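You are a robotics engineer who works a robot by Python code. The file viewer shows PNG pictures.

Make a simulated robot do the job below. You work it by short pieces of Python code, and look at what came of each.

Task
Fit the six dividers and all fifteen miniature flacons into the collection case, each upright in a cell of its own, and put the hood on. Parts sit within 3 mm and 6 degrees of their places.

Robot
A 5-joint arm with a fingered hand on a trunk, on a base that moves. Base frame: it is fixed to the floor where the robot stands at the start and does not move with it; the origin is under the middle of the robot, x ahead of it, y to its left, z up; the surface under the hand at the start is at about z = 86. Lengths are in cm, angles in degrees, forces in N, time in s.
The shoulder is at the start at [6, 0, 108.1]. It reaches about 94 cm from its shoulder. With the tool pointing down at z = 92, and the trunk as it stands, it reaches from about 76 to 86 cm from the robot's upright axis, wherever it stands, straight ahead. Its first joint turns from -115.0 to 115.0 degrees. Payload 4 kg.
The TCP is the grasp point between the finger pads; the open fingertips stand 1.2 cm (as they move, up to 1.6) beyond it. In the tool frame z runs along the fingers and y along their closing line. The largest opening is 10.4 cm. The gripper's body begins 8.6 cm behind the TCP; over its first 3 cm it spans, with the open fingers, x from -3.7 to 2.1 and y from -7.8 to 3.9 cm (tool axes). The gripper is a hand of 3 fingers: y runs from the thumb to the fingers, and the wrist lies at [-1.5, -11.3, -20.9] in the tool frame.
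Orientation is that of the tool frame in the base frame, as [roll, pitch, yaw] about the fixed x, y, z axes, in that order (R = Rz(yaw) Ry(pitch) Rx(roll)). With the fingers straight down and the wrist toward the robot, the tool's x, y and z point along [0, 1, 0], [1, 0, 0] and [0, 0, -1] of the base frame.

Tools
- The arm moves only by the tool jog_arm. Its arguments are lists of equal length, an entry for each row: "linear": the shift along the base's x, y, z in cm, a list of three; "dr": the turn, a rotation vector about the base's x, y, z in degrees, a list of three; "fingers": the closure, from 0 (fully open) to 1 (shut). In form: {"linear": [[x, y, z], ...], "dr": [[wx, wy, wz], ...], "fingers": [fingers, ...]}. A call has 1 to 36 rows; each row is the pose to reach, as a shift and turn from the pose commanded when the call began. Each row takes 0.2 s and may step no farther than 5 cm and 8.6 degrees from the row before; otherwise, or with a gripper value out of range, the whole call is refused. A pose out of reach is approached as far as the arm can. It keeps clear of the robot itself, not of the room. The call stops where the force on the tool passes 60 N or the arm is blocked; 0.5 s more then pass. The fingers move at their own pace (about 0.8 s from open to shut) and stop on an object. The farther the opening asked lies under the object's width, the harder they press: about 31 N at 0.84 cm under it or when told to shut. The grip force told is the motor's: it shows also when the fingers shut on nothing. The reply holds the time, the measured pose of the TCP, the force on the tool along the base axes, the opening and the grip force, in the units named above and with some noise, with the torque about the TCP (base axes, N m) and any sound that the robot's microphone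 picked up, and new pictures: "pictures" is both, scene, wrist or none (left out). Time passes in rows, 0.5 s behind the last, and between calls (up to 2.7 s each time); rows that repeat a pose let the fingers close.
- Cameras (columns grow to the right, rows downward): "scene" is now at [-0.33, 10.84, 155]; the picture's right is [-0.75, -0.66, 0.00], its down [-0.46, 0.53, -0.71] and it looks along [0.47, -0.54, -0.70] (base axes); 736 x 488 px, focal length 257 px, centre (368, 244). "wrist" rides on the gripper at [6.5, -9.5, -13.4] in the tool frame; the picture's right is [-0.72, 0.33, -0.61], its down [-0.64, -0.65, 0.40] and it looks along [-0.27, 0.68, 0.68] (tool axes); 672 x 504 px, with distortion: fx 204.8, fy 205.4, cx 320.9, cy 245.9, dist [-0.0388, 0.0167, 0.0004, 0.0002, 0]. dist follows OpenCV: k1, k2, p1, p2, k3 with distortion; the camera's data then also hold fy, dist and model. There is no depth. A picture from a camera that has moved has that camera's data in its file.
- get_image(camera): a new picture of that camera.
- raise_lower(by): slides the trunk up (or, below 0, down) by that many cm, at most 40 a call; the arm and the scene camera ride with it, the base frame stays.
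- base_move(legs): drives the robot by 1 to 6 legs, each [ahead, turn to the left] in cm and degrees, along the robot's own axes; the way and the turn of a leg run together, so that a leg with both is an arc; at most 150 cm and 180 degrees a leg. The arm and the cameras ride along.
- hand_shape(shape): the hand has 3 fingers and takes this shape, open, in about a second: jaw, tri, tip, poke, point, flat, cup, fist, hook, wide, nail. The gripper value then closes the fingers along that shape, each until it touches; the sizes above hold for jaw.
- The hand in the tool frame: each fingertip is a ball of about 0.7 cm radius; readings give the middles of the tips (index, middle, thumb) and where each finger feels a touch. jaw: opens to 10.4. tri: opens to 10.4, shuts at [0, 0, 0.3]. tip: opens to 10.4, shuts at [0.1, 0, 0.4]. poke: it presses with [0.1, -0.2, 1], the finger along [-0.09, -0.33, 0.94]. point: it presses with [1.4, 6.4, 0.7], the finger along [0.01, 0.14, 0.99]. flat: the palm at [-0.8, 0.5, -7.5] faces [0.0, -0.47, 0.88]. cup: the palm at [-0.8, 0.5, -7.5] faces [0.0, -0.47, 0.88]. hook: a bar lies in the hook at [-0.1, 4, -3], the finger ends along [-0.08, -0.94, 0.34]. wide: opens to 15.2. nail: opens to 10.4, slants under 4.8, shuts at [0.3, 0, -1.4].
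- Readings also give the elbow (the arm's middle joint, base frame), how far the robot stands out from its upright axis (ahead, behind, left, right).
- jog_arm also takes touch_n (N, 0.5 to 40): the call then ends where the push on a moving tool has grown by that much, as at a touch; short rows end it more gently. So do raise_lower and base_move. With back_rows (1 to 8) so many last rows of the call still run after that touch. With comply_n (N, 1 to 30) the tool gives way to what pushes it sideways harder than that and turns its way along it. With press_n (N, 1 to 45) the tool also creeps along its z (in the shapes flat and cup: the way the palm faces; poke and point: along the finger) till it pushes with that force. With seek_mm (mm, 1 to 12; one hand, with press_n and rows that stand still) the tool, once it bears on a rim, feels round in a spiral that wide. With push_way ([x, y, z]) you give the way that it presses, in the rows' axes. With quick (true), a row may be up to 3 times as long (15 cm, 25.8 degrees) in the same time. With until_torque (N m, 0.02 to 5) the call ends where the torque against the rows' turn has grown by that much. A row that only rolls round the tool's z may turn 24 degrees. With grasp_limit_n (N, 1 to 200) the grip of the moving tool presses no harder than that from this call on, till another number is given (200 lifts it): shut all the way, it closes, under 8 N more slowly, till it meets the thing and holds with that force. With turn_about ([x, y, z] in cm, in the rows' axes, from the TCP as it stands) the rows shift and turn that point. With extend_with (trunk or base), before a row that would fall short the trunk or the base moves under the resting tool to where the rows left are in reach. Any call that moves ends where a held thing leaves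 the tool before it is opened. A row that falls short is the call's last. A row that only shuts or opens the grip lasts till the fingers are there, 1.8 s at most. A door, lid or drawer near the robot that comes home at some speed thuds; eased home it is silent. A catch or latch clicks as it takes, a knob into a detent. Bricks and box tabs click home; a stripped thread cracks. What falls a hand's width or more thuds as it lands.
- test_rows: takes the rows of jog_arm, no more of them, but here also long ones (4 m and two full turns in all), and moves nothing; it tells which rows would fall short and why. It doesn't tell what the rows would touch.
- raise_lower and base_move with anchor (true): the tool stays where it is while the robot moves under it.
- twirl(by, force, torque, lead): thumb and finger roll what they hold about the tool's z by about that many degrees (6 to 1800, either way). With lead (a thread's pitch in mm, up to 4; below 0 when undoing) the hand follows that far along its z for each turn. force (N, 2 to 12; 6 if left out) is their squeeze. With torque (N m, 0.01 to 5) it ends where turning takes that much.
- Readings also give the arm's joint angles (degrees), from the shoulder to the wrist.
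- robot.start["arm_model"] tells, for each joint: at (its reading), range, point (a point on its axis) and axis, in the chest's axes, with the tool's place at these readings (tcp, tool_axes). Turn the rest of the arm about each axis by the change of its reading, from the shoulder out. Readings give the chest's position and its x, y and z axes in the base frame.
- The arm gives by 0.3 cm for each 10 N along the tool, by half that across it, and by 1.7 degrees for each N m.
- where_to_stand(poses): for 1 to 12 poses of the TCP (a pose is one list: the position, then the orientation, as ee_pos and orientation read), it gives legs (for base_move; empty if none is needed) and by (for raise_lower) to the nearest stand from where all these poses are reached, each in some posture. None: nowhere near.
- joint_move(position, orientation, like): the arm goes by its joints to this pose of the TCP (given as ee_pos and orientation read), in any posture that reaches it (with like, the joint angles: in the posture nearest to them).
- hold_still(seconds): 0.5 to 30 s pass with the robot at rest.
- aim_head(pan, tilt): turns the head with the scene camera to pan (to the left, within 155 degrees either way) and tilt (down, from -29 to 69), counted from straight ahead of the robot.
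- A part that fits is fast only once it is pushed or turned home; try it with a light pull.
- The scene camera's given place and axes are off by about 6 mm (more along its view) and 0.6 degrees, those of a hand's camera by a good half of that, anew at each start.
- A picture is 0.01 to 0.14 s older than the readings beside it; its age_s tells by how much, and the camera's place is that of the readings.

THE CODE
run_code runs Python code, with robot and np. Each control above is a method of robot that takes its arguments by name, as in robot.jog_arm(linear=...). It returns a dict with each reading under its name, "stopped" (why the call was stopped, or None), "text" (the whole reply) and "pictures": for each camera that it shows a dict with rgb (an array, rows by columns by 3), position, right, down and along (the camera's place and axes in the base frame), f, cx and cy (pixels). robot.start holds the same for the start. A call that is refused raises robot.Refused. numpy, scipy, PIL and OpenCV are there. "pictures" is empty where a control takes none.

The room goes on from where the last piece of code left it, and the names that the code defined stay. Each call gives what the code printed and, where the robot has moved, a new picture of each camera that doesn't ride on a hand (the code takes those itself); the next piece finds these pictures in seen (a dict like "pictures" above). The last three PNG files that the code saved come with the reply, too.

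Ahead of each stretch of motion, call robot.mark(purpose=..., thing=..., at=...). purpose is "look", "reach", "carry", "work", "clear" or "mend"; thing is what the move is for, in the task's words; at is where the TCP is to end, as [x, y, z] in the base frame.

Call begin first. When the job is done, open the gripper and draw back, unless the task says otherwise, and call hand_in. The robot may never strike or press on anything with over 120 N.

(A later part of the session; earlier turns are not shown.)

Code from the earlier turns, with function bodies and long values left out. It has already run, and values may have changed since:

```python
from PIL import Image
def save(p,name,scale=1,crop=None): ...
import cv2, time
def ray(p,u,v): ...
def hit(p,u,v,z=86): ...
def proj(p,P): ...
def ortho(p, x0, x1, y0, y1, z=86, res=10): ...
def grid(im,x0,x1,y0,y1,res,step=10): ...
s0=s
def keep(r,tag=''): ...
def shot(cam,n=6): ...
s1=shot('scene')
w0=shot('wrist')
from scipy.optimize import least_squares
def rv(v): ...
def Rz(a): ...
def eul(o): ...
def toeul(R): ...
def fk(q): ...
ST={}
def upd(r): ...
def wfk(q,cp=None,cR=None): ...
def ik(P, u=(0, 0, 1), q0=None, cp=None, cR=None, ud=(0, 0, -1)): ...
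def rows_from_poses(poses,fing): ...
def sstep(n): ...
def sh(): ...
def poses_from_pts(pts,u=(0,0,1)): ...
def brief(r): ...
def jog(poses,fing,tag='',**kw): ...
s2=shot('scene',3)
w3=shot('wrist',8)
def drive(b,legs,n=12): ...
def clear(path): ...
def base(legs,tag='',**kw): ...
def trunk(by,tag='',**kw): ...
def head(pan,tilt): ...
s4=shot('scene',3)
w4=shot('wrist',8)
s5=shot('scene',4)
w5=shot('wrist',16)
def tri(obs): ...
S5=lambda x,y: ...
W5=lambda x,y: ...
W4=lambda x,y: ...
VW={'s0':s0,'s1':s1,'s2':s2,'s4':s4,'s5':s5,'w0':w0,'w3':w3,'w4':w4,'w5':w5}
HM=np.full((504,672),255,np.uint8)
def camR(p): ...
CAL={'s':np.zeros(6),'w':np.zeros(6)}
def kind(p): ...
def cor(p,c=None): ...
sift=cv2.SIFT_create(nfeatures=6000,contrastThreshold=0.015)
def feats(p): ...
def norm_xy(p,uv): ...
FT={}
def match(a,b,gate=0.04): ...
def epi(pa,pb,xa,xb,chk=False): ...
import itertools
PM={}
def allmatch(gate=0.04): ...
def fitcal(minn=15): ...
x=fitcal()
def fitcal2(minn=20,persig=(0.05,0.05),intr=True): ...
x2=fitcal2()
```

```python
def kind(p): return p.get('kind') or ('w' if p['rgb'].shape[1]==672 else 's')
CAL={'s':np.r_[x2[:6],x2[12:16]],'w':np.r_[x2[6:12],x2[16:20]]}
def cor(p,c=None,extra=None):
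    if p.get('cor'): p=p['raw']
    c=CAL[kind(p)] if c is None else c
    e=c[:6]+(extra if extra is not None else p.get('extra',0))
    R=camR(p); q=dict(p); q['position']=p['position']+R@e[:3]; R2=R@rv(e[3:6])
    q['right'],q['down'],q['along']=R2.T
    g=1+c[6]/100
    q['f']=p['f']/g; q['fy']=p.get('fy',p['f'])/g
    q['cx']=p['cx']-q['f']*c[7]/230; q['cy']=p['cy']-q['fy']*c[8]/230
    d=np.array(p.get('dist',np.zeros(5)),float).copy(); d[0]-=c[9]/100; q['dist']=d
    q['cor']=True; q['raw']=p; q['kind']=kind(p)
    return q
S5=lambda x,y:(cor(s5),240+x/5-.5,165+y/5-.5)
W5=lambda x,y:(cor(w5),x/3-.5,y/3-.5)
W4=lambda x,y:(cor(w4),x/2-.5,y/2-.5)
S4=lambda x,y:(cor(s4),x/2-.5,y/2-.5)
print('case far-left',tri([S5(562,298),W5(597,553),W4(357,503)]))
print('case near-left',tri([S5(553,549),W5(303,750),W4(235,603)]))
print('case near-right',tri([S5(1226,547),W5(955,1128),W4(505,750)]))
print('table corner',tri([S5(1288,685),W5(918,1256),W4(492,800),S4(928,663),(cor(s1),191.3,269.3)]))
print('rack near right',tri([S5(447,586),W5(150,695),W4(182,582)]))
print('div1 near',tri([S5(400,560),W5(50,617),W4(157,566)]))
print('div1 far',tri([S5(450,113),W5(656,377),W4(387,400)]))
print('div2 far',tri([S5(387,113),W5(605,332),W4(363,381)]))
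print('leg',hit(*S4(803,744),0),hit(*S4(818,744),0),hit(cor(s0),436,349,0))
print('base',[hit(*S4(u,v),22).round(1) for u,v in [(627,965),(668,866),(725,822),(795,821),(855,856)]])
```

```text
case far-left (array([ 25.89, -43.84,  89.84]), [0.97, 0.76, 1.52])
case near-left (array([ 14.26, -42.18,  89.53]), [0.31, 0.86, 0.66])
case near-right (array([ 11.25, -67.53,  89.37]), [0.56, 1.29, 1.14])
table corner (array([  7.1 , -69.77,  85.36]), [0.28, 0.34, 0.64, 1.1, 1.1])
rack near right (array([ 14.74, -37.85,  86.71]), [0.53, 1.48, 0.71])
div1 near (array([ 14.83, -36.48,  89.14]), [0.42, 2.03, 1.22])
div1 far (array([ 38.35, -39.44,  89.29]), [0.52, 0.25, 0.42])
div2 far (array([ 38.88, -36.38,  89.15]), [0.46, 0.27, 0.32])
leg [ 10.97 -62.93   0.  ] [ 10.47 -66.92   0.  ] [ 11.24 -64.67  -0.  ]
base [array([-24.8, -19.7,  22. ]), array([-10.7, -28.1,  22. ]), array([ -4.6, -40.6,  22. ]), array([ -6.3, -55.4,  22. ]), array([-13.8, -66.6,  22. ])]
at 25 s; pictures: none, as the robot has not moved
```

```python
from scipy.optimize import minimize
TH=-7.0; C0=np.array([18.5,-55.7,0])
def T2W(X,Y,z=0): return C0+Rz(TH)@np.array([X,Y,0])+[0,0,z]
def W2T(P): P=np.array(P,float); return (P-C0)@Rz(TH)
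def bpose():
    return np.array([ST['cp'][0],ST['cp'][1],np.degrees(np.arctan2(ST['cR'][1,0],ST['cR'][0,0]))])
OBS=[('legR',12.5,-65,2.9),('legL',25.5,39,2.9),('legRR',126,-79,3),('basket',-93,-66,14),('foot',-2,-198,30),('cab',-75,90,20)]
ang=np.radians(np.arange(0,360,10)); ELL=np.c_[28.6*np.cos(ang),32.6*np.sin(ang)]
ELL*= (1+0.06*np.sin(2*ang)**2)[:,None]
UP=np.array([(20,17),(20,0),(20,-17),(0,-18),(-17,-17),(-17,10),(-11,22),(-2,22),(10,17)])
def clear(path,each=False):
    x,y,h=path.T; c,s_=np.cos(np.radians(h))[:,None],np.sin(np.radians(h))[:,None]
    res={}
    for nm,ox,oy,rad in OBS:
        dx=(ox-x)[:,None];dy=(oy-y)[:,None]; lx=c*dx+s_*dy; ly=-s_*dx+c*dy
        a=np.arctan2(ly/32.6,lx/28.6); rr=np.hypot(28.6*np.cos(a),32.6*np.sin(a))*(1+0.06*np.sin(2*a)**2)
        res[nm]=float((np.hypot(lx,ly)-rr-rad).min())
    ux=x[:,None]+c*UP[:,0]-s_*UP[:,1]; uy=y[:,None]+s_*UP[:,0]+c*UP[:,1]
    res['tier']=float((np.hypot(ux+2,uy+198)-47).min())
    T=W2T(np.c_[ux.ravel(),uy.ravel(),0*ux.ravel()])
    ex=np.maximum(-10-T[:,0],T[:,0]-112); ey=np.maximum(-15.5-T[:,1],T[:,1]-101)
    res['table']=float(np.where((ex>0)&(ey>0),np.hypot(ex,ey),np.maximum(ex,ey)).min())
    cc=T2W(-10,-15.5); res['table']=min(res['table'],float(np.hypot(x-cc[0],y-cc[1]).min()-24))
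    return {k:round(v,1) for k,v in res.items()} if each else res
def stand_geom(b,P):
    # tool-down: azimuth of the closing line, reach, arm angle
    S=np.array([b[0]+6*np.cos(np.radians(b[2])),b[1]+6*np.sin(np.radians(b[2]))]); d=np.array(P[:2])-S; rr=np.linalg.norm(d)
    az=np.degrees(np.arctan2(d[1],d[0])-np.arcsin(1.51/rr))
    return az,rr,wrap(az-b[2])
def wrap(a): return (a+180)%360-180
def plan(P,az,rrng=(48,70),arng=(60,100),nlegs=2,marg=4.0,b0=None,init=None,extra=None,verbose=True):
    b0=bpose() if b0 is None else b0
    def cost(x):
        legs=x.reshape(-1,2); pa=drive(b0,legs,10); a,rr,aa=stand_geom(pa[-1],P)
        c=np.sqrt(legs[:,0]**2+1).sum()*.02+np.sqrt(legs[:,1]**2+1).sum()*.015
        if np.isscalar(az): c+=5*wrap(a-az)**2
        else: c+=1*(max(0,az[0]-a)**2+max(0,a-az[1])**2)
        c+=max(0,rrng[0]-rr)**2+max(0,rr-rrng[1])**2+.3*(max(0,arng[0]-aa)**2+max(0,aa-arng[1])**2)
        c+=sum(2*max(0,(marg if k!='basket' else 6)-v)**2 for k,v in clear(pa).items())
        if extra: c+=extra(pa)
        return c
    best=None
    a0=stand_geom(b0,P)[0]; da=wrap((az if np.isscalar(az) else np.clip(a0,*az))-a0)
    inits=[np.tile([np.radians(da)*52/nlegs,da/nlegs],nlegs),np.tile([np.radians(da)*52/nlegs,0],nlegs)]
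    if init is not None: inits=[np.array(init,float).ravel()]+inits
    for x0 in inits:
        o=minimize(cost,x0+1e-3,method='BFGS')
        if best is None or o.fun<best.fun: best=o
    legs=best.x.reshape(-1,2); pa=drive(b0,legs,10)
    if verbose: print('legs',legs.round(1).tolist(),'cost',round(best.fun,2),'end',pa[-1],'az,r,arm',np.array(stand_geom(pa[-1],P)),clear(pa,True))
    return legs.round(2).tolist()
P1=np.array([26.6,-37.96,89.2])
legs=plan(P1,90+TH,(60,69),(80,95),1)
legs=plan(P1,90+TH,(60,69),(80,95),2)
```

```text
legs [[84.4, 85.9]] cost 4.38 end [  13.69 -106.33   -9.13] az,r,arm [83.   69.67 92.14] {'legR': 3.3, 'legL': 76.2, 'legRR': 82.7, 'basket': 13.9, 'foot': 30.4, 'cab': 101.1, 'tier': 26.4, 'table': 7.5}
legs [[32.8, 31.6], [52.1, 57.6]] cost 3.04 end [  13.71 -106.03   -5.84] az,r,arm [82.99 69.03 88.84] {'legR': 4.0, 'legL': 72.4, 'legRR': 83.0, 'basket': 13.7, 'foot': 30.7, 'cab': 95.7, 'tier': 26.4, 'table': 8.1}
at 25 s; pictures: none, as the robot has not moved
```

```python
robot.mark(purpose='reach',thing='first long divider',at=[26.6,-38,89])
r=base(legs,'to right side')
print(bpose(),stand_geom(bpose(),P1))
s6=shot('scene',4); w6=shot('wrist',16)
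save(s6,'s.png',3,(150,20,600,330)); save(w6,'w.png',3,(0,0,400,450))
```

```text
STOP: None time_s 30.1 | ee_pos [29.65, -59.82, 99.16] | orientation [180.0, 0.1, 169.0] | wrist_force [-0.6, -0.3, 0.3] | ft_torque [-0.03, 0.0, -0.03] | width 2.42 | grip_force 0.1 | joint angles [-86.3, -1.4, 0.0, 99.5, 0.0, 45.0, -0.1] | robot x, y, heading [15.4, -108.56, -7.2] | chest position [15.56, -108.34, 87.48]
  >> cut short: leg 2
[  15.56 -108.34   -7.48] (np.float64(84.69511376130424), np.float64(71.3424790522118), np.float64(92.17049127199101))
at 30 s; pictures: scene, s.png, w.png
```

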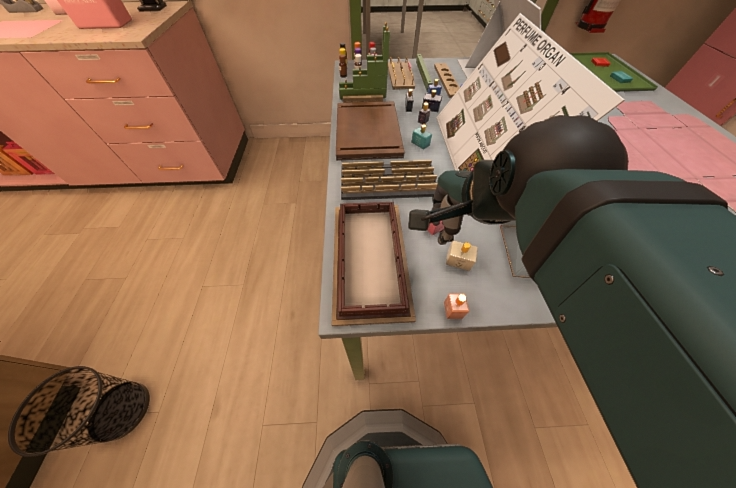

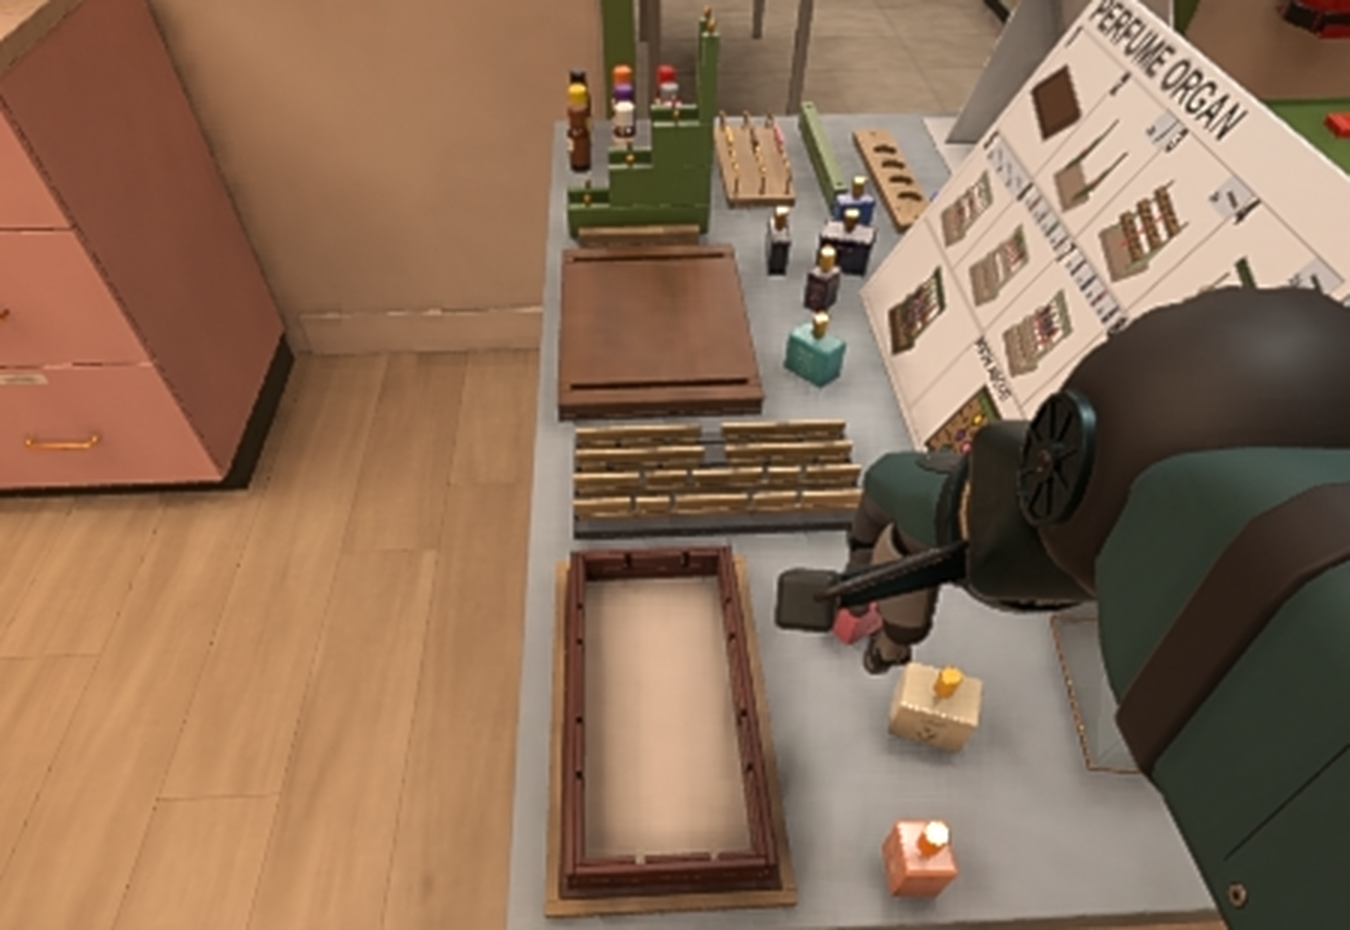

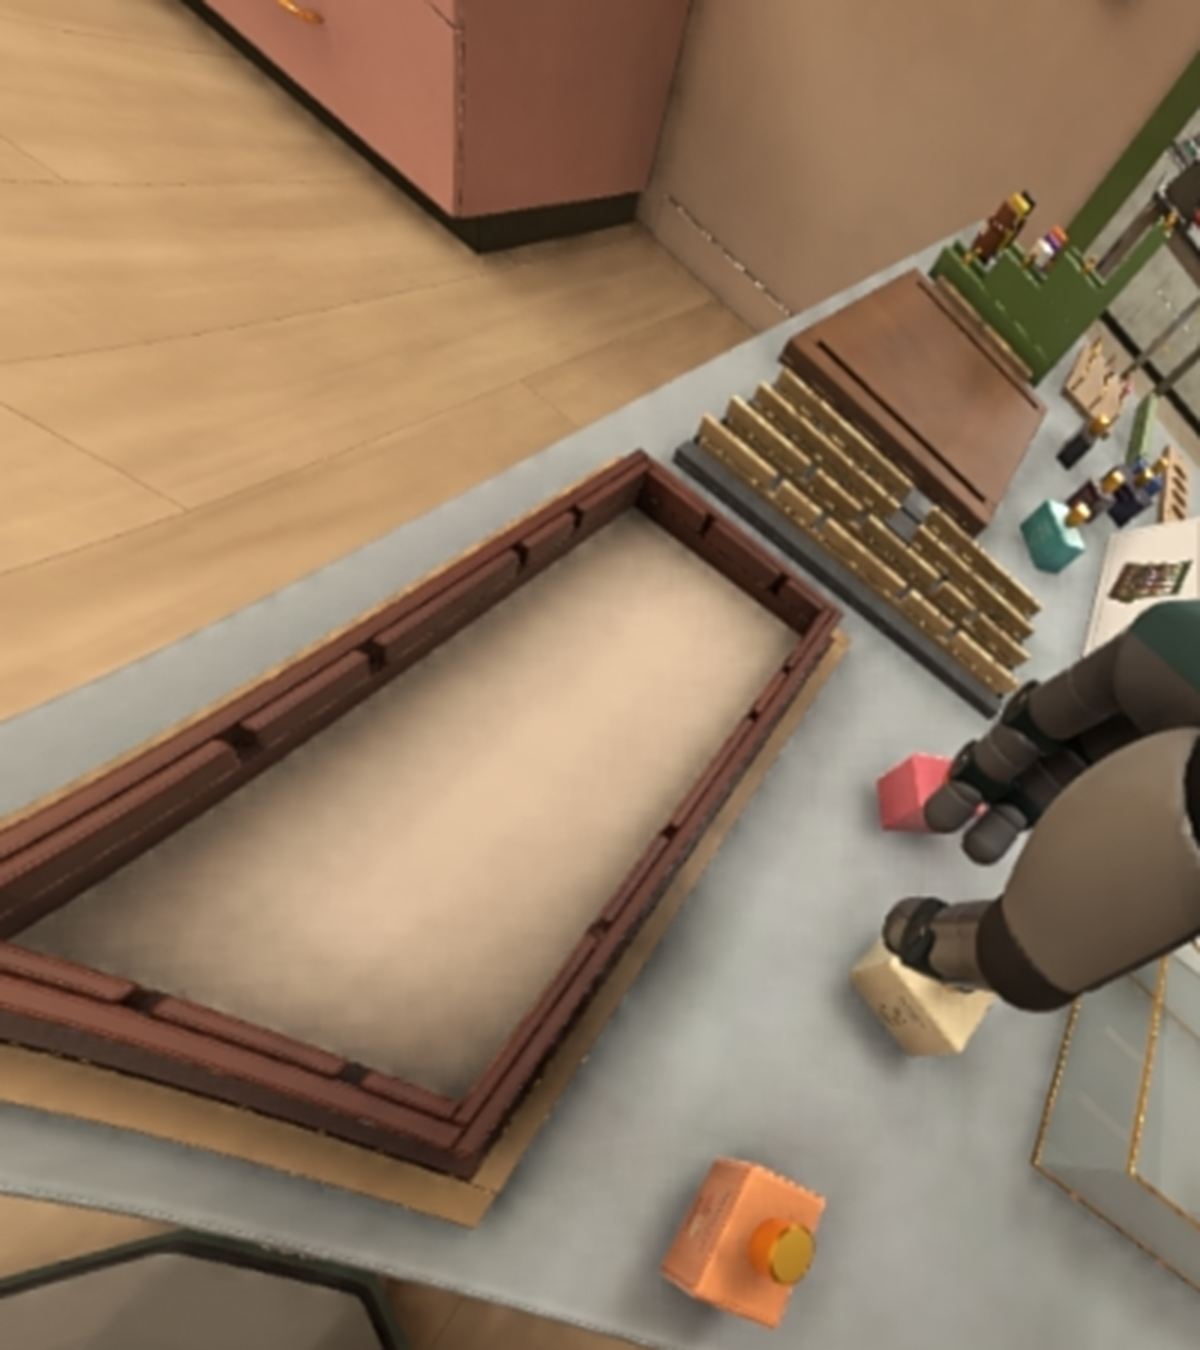

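```python
print(r['text']); print({k:v for k,v in r.items() if k not in robot.start})
c6=cor(s6)
print('leg',hit(c6,354,378,0),hit(c6,366,378,0))
print('base',[ (Rz(7.48)@(hit(c6,u,v,15)-ST['cp']*[1,1,0])).round(1) for u,v in [(303,487),(333,433),(362,411),(397,410),(428,428)]])
print(drive((-33.43,-45.82,-95.1),legs)[-1], drive((-33.43,-45.82,-95.1),[[32.8*1.03,31.6*.98],[52.1*1.03,57.6*.98]])[-1])
```

```text
time_s: 30.1
ee_pos: [29.65, -59.82, 99.16]
orientation: [180.0, 0.1, 169.0]
wrist_force: [-0.6, -0.3, 0.3]
ft_torque: [-0.03, 0.0, -0.03]
width: 2.42
grip_force: 0.1
shape: jaw
fingertips: [[0.57, 1.82, 0.46], [-1.12, 1.92, 0.39], [0.04, -1.89, 0.32]]
joint angles: [-86.3, -1.4, 0.0, 99.5, 0.0, 45.0, -0.1]
elbow: [21.84, -106.27, 121.34]
trunk travel left (down, up): [-38.7, 60.3]
robot x, y, heading: [15.4, -108.56, -7.2]
stands out: [28.6, 28.6, 55.6, 32.6]
chest position: [15.56, -108.34, 87.48]
chest axes: [[0.9915, -0.1301, 0.0002], [0.1301, 0.9915, -0.0002], [-0.0001, 0.0002, 1.0]]
head pan, tilt: [87.9, 55.0]
cut short: leg 2
{'cut short': 'leg 2'}
leg [  9.78 -66.31   0.  ] [ 15.21 -67.23   0.  ]
base [array([-27.8,   7. ,  15. ]), array([-18.4,  21.3,  15. ]), array([-7.5, 27.7, 15. ]), array([ 5.8, 27.5, 15. ]), array([16.7, 21.5, 15. ])]
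[  13.66 -106.07   -5.89] [  14.31 -108.86   -7.68]
at 30 s; pictures: none, as the robot has not moved
```

```python
VW['s6']=s6;VW['w6']=w6
def fitcal3(minn=20,persig=(0.04,0.05),names=None,show=True):
    prs=[(k,v) for k,v in PM.items() if v is not None and len(v[0])>=minn and (names is None or (k[0] in names and k[1] in names))]
    names=sorted({n for k,v in prs for n in k})
    RR={n:camR(VW[n]) for n in names}
    def unp(x):
        c={'s':x[:10],'w':x[10:20]}; V={}
        for i,n in enumerate(names):
            e=c[kind(VW[n])][:6]+x[20+6*i:26+6*i]; V[n]=(VW[n]['position']+RR[n]@e[:3],RR[n]@rv(e[3:]),c[kind(VW[n])][6:])
        return V
    def dirs(Vn,xy):
        a=Vn[2]; y=xy.copy(); r2=(xy[:,:2]**2).sum(1,keepdims=True); y[:,:2]=xy[:,:2]*(1+a[0]/100+a[3]/100*r2)+a[1:3]/230
        d=y@Vn[1].T; return d/np.linalg.norm(d,axis=1)[:,None]
    def ep(V,k,v):
        da=dirs(V[k[0]],v[0]);db=dirs(V[k[1]],v[1]);t=V[k[1]][0]-V[k[0]][0];t=t/np.linalg.norm(t)
        na=np.cross(t,da);nb=np.cross(t,db); return 230*(na*db).sum(1)/np.sqrt((na**2).sum(1)+(nb**2).sum(1))
    def f(x):
        V=unp(x); e=np.concatenate([ep(V,k,v) for k,v in prs]); e=np.sign(e)*np.sqrt(np.log1p((e/SC)**2))*SC
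        return np.r_[e,x[:20]*.2,x[20:]/np.tile(np.repeat(persig,3),len(names))*.25]
    x=np.r_[CAL['s'],CAL['w'],np.zeros(6*len(names))]
    for SC in [1,.35]: so=least_squares(f,x,max_nfev=15); x=so.x
    V=unp(x); sd=np.sqrt(np.diag(np.linalg.inv(so.jac.T@so.jac)))*.25
    if show: print({k[0]+k[1]:(len(v[0]),round(float(np.median(np.abs(ep(V,k,v)))),2)) for k,v in prs})
    print('s',x[:10],'\nw',x[10:20],'\nsd',sd[:20])
    return x,names
def match(a,b,gate=0.015):
    for n in (a,b):
        if n not in FT: FT[n]=feats(VW[n])
    (ka,da),(kb,db)=FT[a],FT[b]
    if np.linalg.norm(VW[a]['position']-VW[b]['position'])<3: return None
    ms=cv2.BFMatcher().knnMatch(da,db,k=2)
    ms=[m for m,n in ms if m.distance<0.8*n.distance]
    if not ms: return None
    ua=ka[[m.queryIdx for m in ms]];ub=kb[[m.trainIdx for m in ms]]
    ca,cb=cor(VW[a]),cor(VW[b])
    e,ok=epi(ca,cb,norm_xy(ca,ua),norm_xy(cb,ub),True)
    g=(np.abs(e)<gate)&ok&(np.linalg.norm(ua-ub,axis=1)>2)
    if not g.any(): return None
    return norm_xy(VW[a],ua[g]),norm_xy(VW[b],ub[g])
PM={}; allmatch(0.015)
x3,nm3=fitcal3(12)
```

```text
{'s0s1': (31, 0.09), 's0s2': (258, 0.13), 's0s4': (170, 0.11), 's0s5': (124, 0.08), 's0w0': (92, 0.12), 's0w4': (81, 0.15), 's0w5': (17, 0.28), 's2s4': (219, 0.11), 's2s5': (141, 0.09), 's2w0': (78, 0.14), 's2w3': (17, 1.19), 's2w4': (67, 0.17), 's2s6': (24, 0.34), 's2w6': (16, 0.07), 's4s5': (677, 0.08), 's4w0': (69, 0.12), 's4w4': (315, 0.11), 's4w5': (140, 0.12), 's4s6': (56, 0.4), 's5w0': (25, 0.1), 's5w4': (292, 0.1), 's5w5': (211, 0.11), 's5s6': (48, 0.22), 's5w6': (22, 0.44), 'w0w4': (175, 0.14), 'w0w5': (124, 0.1), 'w3w6': (40, 0.14), 'w4w5': (555, 0.1), 'w4s6': (18, 0.32), 'w5s6': (17, 0.45), 's6w6': (109, 0.14)}
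s [ 0.51  0.38 -0.4  -0.48 -0.23  0.06 -0.45  0.72  0.77 -0.2 ] 
w [ 0.23 -0.23 -0.36  0.28  0.22  0.21 -0.54 -0.34  1.08 -0.18] 
sd [0.05 0.19 0.28 0.06 0.04 0.04 0.14 0.18 0.27 0.05 0.18 0.14 0.22 0.05 0.07 0.04 0.14 0.29 0.24 0.06]
at 30 s; pictures: none, as the robot has not moved
```

```python
CAL['s']=x3[:10];CAL['w']=x3[10:20]
def zoom(p,box,sc,gamma=1.0,ticks=10,name=None,lines=None,pts=None):
    x0,y0,x1,y1=box
    M=np.array([[1/sc,0,x0-.5+.5/sc],[0,1/sc,y0-.5+.5/sc]])
    im=cv2.warpAffine(p['rgb'],M,(int((x1-x0)*sc),int((y1-y0)*sc)),flags=cv2.INTER_CUBIC|cv2.WARP_INVERSE_MAP)
    if gamma!=1: im=(255*(im/255.)**gamma).astype(np.uint8)
    to=lambda uv:(np.asarray(uv)-[x0,y0]+.5)*sc-.5
    if lines is not None:
        for L in lines:
            a,b=np.array(L[0],float),np.array(L[1],float); P=a+np.linspace(0,1,12)[:,None]*(b-a)
            if (((P-p['position'])@p['along'])<1).any(): continue
            cv2.polylines(im,[np.round(to(proj(p,P))*16).astype(np.int32)],False,L[2] if len(L)>2 else (0,255,0),1,cv2.LINE_AA,4)
    if pts is not None:
        for uv in pts: cv2.circle(im,tuple(np.round(to(uv)).astype(int).tolist()),2,(255,0,255),-1)
    if ticks:
        for u in range(int(np.ceil(x0/ticks)*ticks),x1,ticks):
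            c=int(to([u,0])[0]); cv2.line(im,(c,0),(c,6),(255,255,0),1); cv2.putText(im,str(u),(c-12,18),0,.38,(255,255,0),1)
        for v in range(int(np.ceil(y0/ticks)*ticks),y1,ticks):
            c=int(to([0,v])[1]); cv2.line(im,(0,c),(6,c),(255,255,0),1); cv2.putText(im,str(v),(8,c+4),0,.38,(255,255,0),1)
    if name: Image.fromarray(im).save(name)
    return im
def mosaic(ims,name,cols=2):
    h=max(i.shape[0] for i in ims);w=max(i.shape[1] for i in ims); rows=-(-len(ims)//cols)
    M=np.zeros((rows*h,cols*w,3),np.uint8)
    for k,i in enumerate(ims): M[k//cols*h:k//cols*h+i.shape[0],k%cols*w:k%cols*w+i.shape[1]]=i
    Image.fromarray(M).save(name)
mosaic([zoom(w6,(95,335,185,415),8,.6),zoom(w6,(50,195,140,275),8,.6),zoom(w5,(85,205,175,285),8,.6),zoom(w6,(195,140,285,220),8,.6)],'a.png')
```

```text
at 30 s; pictures: a.png
```

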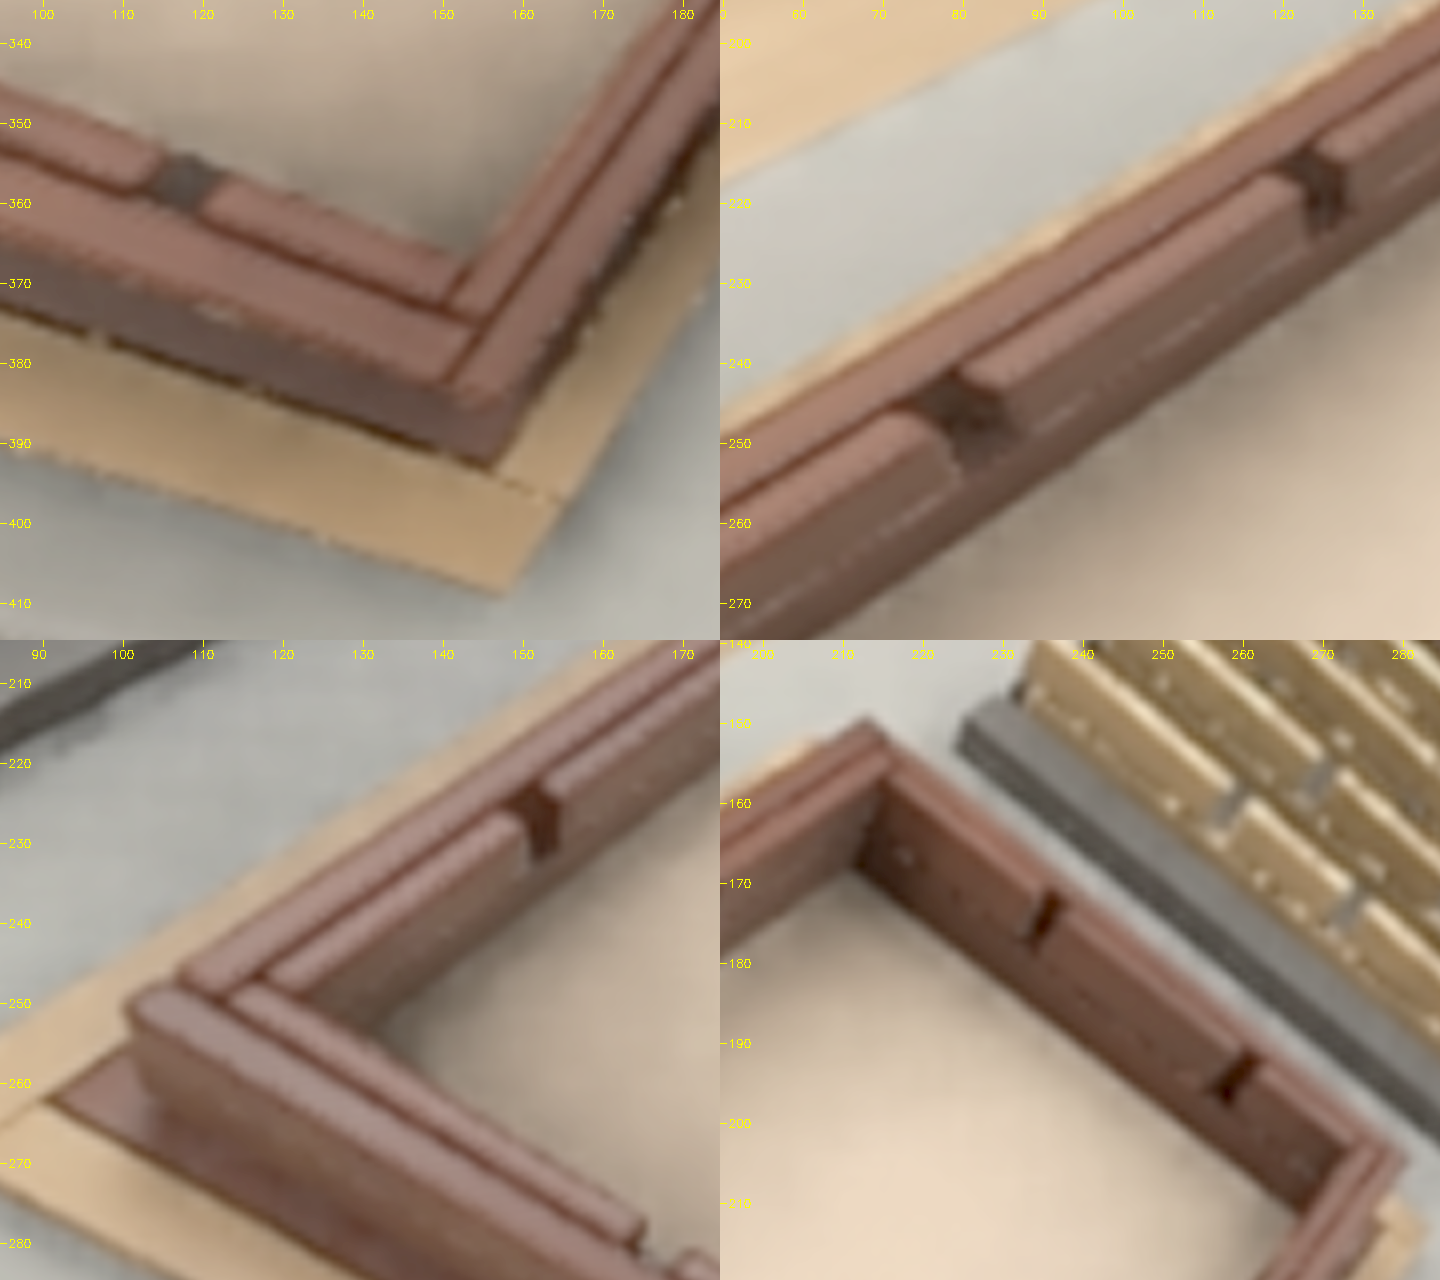

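```python
from scipy.ndimage import map_coordinates, gaussian_filter
def fimg(p):
    raw=p.get('raw',p)
    if 'fl' not in raw: raw['fl']=np.stack([gaussian_filter(raw['rgb'][...,k].astype(np.float32),.4) for k in range(3)],0)
    return raw['fl']
def samp(p,uv):
    F=fimg(p); return np.stack([map_coordinates(F[k],[uv[...,1],uv[...,0]],order=1,mode='nearest') for k in range(3)],-1)
HM2=np.full((504,672),255,np.uint8)
cv2.fillPoly(HM2,[np.array([(303,268),(314,245),(338,224),(378,197),(420,200),(560,243),(672,218),(672,504),(545,504),(490,400),(420,328),(400,315),(350,340),(320,335),(291,318),(291,298),(312,293)])],0)
def seg_points(segs,step,cp):
    # returns index list & t for each sample
    out=[]
    for i,sg in enumerate(segs):
        a,b=np.array(sg[0],float),np.array(sg[1],float)
        if min((a-cp['position'])@cp['along'],(b-cp['position'])@cp['along'])<2: continue
        L=np.linalg.norm(np.diff(proj(cp,[a,b]),axis=0)); n=int(min(max(1,L/step),80))
        out+=[(i,(k+.5)/n) for k in range(n)]
    return np.array(out)
def measure(cp,segs,rng=2.5,step=3,minc=4,mask=None,occ=None):
    it=seg_points(segs,step,cp)
    if len(it)==0: return None
    A=np.array([s[0] for s in segs],float);Bb=np.array([s[1] for s in segs],float)
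    i=it[:,0].astype(int);t=it[:,1:2]; P=A[i]+t*(Bb[i]-A[i])
    uv=proj(cp,P); d=proj(cp,P+1e-3*(Bb[i]-A[i]))-uv; d/=np.linalg.norm(d,axis=1)[:,None]+1e-12; nn=np.c_[-d[:,1],d[:,0]]
    H,Wd=cp['rgb'].shape[:2]
    ok=(uv[:,0]>3)&(uv[:,0]<Wd-4)&(uv[:,1]>3)&(uv[:,1]<H-4)
    if mask is None: mask=cp.get('raw',cp).get('mask',HM2 if kind(cp)=='w' else None)
    if mask is not None: ok&=mask[np.clip(uv[:,1],0,H-1).astype(int),np.clip(uv[:,0],0,Wd-1).astype(int)]>0
    if occ is not None: ok&=~occ(cp['position'],P)
    ss=np.arange(-rng-1,rng+1.01,.25)
    pr=np.mean([samp(cp,uv[:,None]+ss[None,:,None]*nn[:,None]+k*d[:,None]) for k in (-1,0,1)],0)
    g=np.linalg.norm(pr[:,4:]-pr[:,:-4],axis=2); s2=ss[2:-2]
    g=cv2.GaussianBlur(g.astype(np.float32),(5,1),1.0)
    pk=(g[:,1:-1]>=g[:,:-2])&(g[:,1:-1]>g[:,2:])
    sc=np.where(pk,g[:,1:-1]*np.exp(-.5*(s2[1:-1]/rng)**2),0); k=sc.argmax(1)+1; ar=np.arange(len(k))
    a,b,c=g[ar,k-1],g[ar,k],g[ar,k+1]; off=s2[k]+.25*.5*(a-c)/np.minimum(a-2*b+c,-1e-6)
    ok&=(sc.max(1)>0)&(b>minc)
    return dict(i=i[ok],t=t[ok],uv=(uv+off[:,None]*nn)[ok],n=nn[ok],c=b[ok])
def resid(cp,segs,m):
    A=np.array([s[0] for s in segs],float);Bb=np.array([s[1] for s in segs],float)
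    P=A[m['i']]+m['t']*(Bb[m['i']]-A[m['i']])
    return ((proj(cp,P)-m['uv'])*m['n']).sum(1)
def efit(model,par,free,views,rngs=(3,2,1.5,1.5),prior=None,step=3,minc=4,occ=None,calfree=False,quiet=False,viewfree=None):
    # model(par,cp)->segs
    par=dict(par); p0=dict(par); nv=len(views); ex=np.zeros((nv,6)); cal={k:v.copy() for k,v in CAL.items()}
    for rg in rngs:
        cps=[cor(v,cal[kind(v)],ex[j]+v.get('extra',0)) for j,v in enumerate(views)]
        ms=[measure(cp,model(par,cp),rg,step,minc,occ=occ) for cp in cps]
        n=len(free)
        def unp(x):
            q=dict(par); q.update(zip(free,x[:n])); k=n; c=cal; e=ex
            if calfree: c={'s':np.r_[x[k:k+6],cal['s'][6:]],'w':np.r_[x[k+6:k+12],cal['w'][6:]]}; k+=12
            if viewfree: e=x[k:].reshape(nv,6)
            return q,c,e
        def f(x,split=False):
            q,c,e=unp(x); out=[]
            for j,(v,m) in enumerate(zip(views,ms)):
                if m is None or len(m['i'])==0: out.append(np.zeros(0)); continue
                cp=cor(v,c[kind(v)],e[j]+v.get('extra',0)) if (calfree or viewfree) else cps[j]
                out.append(resid(cp,model(q,cps[j]),m))
            if split: return out
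            E=np.concatenate(out); E=np.sign(E)*np.sqrt(np.log1p((E/.5)**2))*.5
            pr=[(q[k]-p0[k])/(prior or {}).get(k,3.) for k in free]
            if calfree: pr+=list((c['s'][:6]-CAL['s'][:6])/[.1,.2,.2,.05,.05,.05])+list((c['w'][:6]-CAL['w'][:6])/[.15,.15,.15,.05,.05,.05])
            if viewfree: pr+=list((e/np.repeat(viewfree,3)).ravel())
            return np.r_[E,np.array(pr)*1.0]
        x0=np.r_[[par[k] for k in free],(np.r_[cal['s'][:6],cal['w'][:6]] if calfree else []),(ex.ravel() if viewfree else [])]
        so=least_squares(f,x0,max_nfev=12); par,cal,ex=unp(so.x)
    sd=np.sqrt(np.diag(np.linalg.pinv(so.jac.T@so.jac)))
    if not quiet:
        print(' '.join('%s=%.2f(%.2f)'%(k,par[k],s) for k,s in zip(free,sd)))
        print('  n,med',[(len(o),round(float(np.median(np.abs(o))),2) if len(o) else 0) for o in f(so.x,True)])
        if calfree: print(cal)
        if viewfree: print(ex)
    efit.last=dict(ms=ms,cal=cal,ex=ex,sd=dict(zip(free,sd)),res=f(so.x,True))
    return par
def frame(q): 
    R=Rz(q['th']); o=np.array([q['x'],q['y'],0]); return lambda X,Y,z: o+R@np.array([X,Y,z])
def casemodel(q,cp):
    F=frame(q); L=(cp['position']-[q['x'],q['y'],0])@Rz(q['th']); S=[]
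    ax,ay,ix,iy,zt,zf=[q[k] for k in ['ax','ay','ix','iy','zt','zf']]
    for sg in (1,-1):
        if sg*L[0]<ax: S.append((F(sg*ax,-ay+.4,zt),F(sg*ax,ay-.4,zt)))
        if sg*L[1]<ay: S.append((F(-ax+.4,sg*ay,zt),F(ax-.4,sg*ay,zt)))
        if sg*L[0]>ix: S.append((F(sg*ix,-iy+.4,zt),F(sg*ix,iy-2,zt)))
        else: S.append((F(sg*ix,-iy+2,zf),F(sg*ix,iy-1,zf)))
        if sg*L[1]>iy: S.append((F(-ix+.4,sg*iy,zt),F(ix-1,sg*iy,zt)))
        else: S.append((F(-ix+2,sg*iy,zf),F(ix-1,sg*iy,zf)))
    return S
CASE=dict(x=18.5,y=-55.7,th=-7.0,ax=5.9,ay=12.8,ix=4.9,iy=11.7,zt=89.5,zf=87.0)
def smask(poly):
    m=np.full((488,736),255,np.uint8); cv2.fillPoly(m,[np.array(poly)],0); return m
for p in (s4,s5,s6): p['mask']=smask([(408,205),(432,202),(436,170),(495,150),(520,110),(736,110),(736,488),(640,488),(520,260),(515,225),(466,225),(460,248),(435,248),(433,230),(408,230)])
vs=[w4,w5,w6,s4,s5,s6]
CASE=efit(casemodel,CASE,list(CASE),vs,rngs=(5,3,2,1.5))
CASE=efit(casemodel,CASE,list(CASE),vs,rngs=(2,1.5),calfree=True,viewfree=(.04,.05))
cl=efit.last
def showfit(p,model,q,box,sc,gamma=.7,cal=None,ex=None):
    cp=cor(p,cal,ex); return zoom(cp,box,sc,gamma,ticks=20,lines=model(q,cp))
mosaic([showfit(w5,casemodel,CASE,(60,170,350,400),2.5,cal=cl['cal']['w'],ex=cl['ex'][1]),showfit(w6,casemodel,CASE,(0,140,290,410),2.5,cal=cl['cal']['w'],ex=cl['ex'][2]),showfit(s5,casemodel,CASE,(340,210,500,300),4.5,cal=cl['cal']['s'],ex=cl['ex'][4]),showfit(s6,casemodel,CASE,(320,195,430,330),4.5,cal=cl['cal']['s'],ex=cl['ex'][5])],'a.png')
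```

```text
x=18.62(0.01) y=-55.57(0.01) th=-6.77(0.05) ax=6.19(0.01) ay=12.93(0.01) ix=5.20(0.01) iy=11.85(0.01) zt=89.35(0.03) zf=86.80(0.03)
  n,med [(181, 0.29), (221, 0.15), (408, 0.15), (122, 0.39), (129, 0.53), (169, 0.58)]
x=18.66(0.04) y=-55.50(0.04) th=-6.79(0.07) ax=6.14(0.03) ay=12.83(0.05) ix=5.14(0.02) iy=11.77(0.04) zt=89.59(0.17) zf=87.13(0.18)
  n,med [(181, 0.18), (221, 0.09), (405, 0.12), (121, 0.23), (129, 0.19), (167, 0.34)]
{'s': array([ 0.63,  0.31, -0.31, -0.47, -0.2 ,  0.06, -0.45,  0.72,  0.77, -0.2 ]), 'w': array([ 0.24, -0.36, -0.29,  0.27,  0.23,  0.19, -0.54, -0.34,  1.08, -0.18])}
[[ 0.02  0.01 -0.02 -0.01  0.01 -0.01]
 [ 0.01 -0.02 -0.02  0.02  0.01 -0.01]
 [-0.03  0.    0.05 -0.02 -0.01  0.01]
 [ 0.   -0.01  0.    0.02 -0.   -0.01]
 [ 0.01  0.    0.   -0.01  0.02 -0.  ]
 [ 0.01  0.01 -0.   -0.    0.01  0.  ]]
at 30 s; pictures: a.png
```

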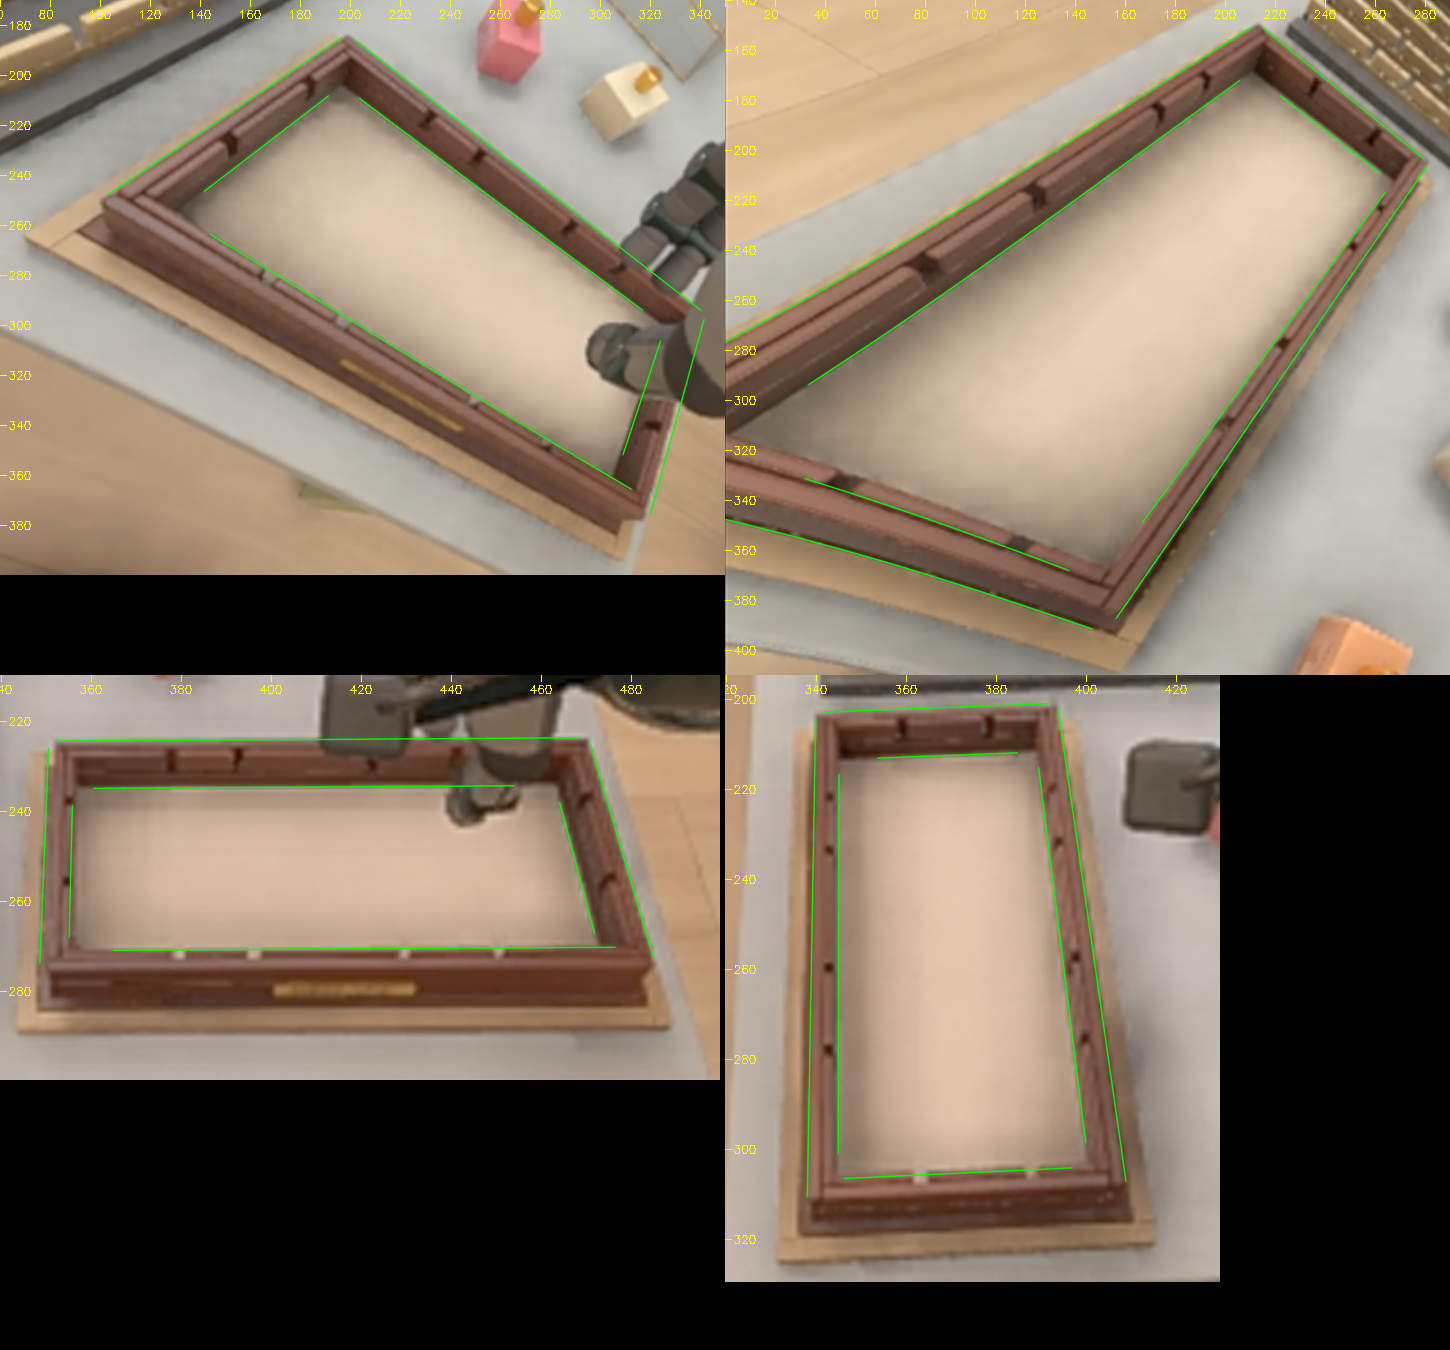

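```python
def rect(cp,q,box,z,res=30,gamma=.7,tick=True):
    # X up, Y left in frame q
    X0,X1,Y0,Y1=box
    xs=X1-(np.arange(int((X1-X0)*res))+.5)/res; ys=Y1-(np.arange(int((Y1-Y0)*res))+.5)/res
    X,Y=np.meshgrid(xs,ys,indexing='ij')
    P=np.stack([X.ravel(),Y.ravel(),np.full(X.size,z)],1)@Rz(q['th']).T+[q['x'],q['y'],0]
    uv=proj(cp,P).astype(np.float32); uv[((P-cp['position'])@cp['along'])<1]=-5
    im=cv2.remap(cp['rgb'],uv[:,0].reshape(X.shape),uv[:,1].reshape(X.shape),cv2.INTER_CUBIC)
    im=(255*(im/255.)**gamma).astype(np.uint8)
    if tick:
        for x in range(int(np.ceil(X0)),int(X1)+1):
            r_=int(round((X1-x)*res-.5)); cv2.line(im,(0,r_),(8,r_),(255,255,0),1); cv2.putText(im,str(x),(10,r_+4),0,.35,(255,255,0),1)
        for y in range(int(np.ceil(Y0)),int(Y1)+1):
            c=int(round((Y1-y)*res-.5)); cv2.line(im,(c,0),(c,8),(255,255,0),1); cv2.putText(im,str(y),(c-6,20),0,.35,(255,255,0),1)
    return im
def drawrect(im,box,res,hx,hy,cx=0,cy=0,col=(0,255,0)):
    X0,X1,Y0,Y1=box
    P=np.array([[(Y1-(cy+b*hy))*res-.5,(X1-(cx+a*hx))*res-.5] for a,b in [(1,1),(1,-1),(-1,-1),(-1,1)]])
    cv2.polylines(im,[np.round(P*16).astype(np.int32)],True,col,1,cv2.LINE_AA,4); return im
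bx=(-8,8,-15,15)
mosaic([drawrect(rect(cor(p),CASE,bx,89.45,25),bx,25,5.5,12.2) for p in (w5,w6,s5,s6,w4,s4)],'a.png')
```

```text
at 30 s; pictures: a.png
```

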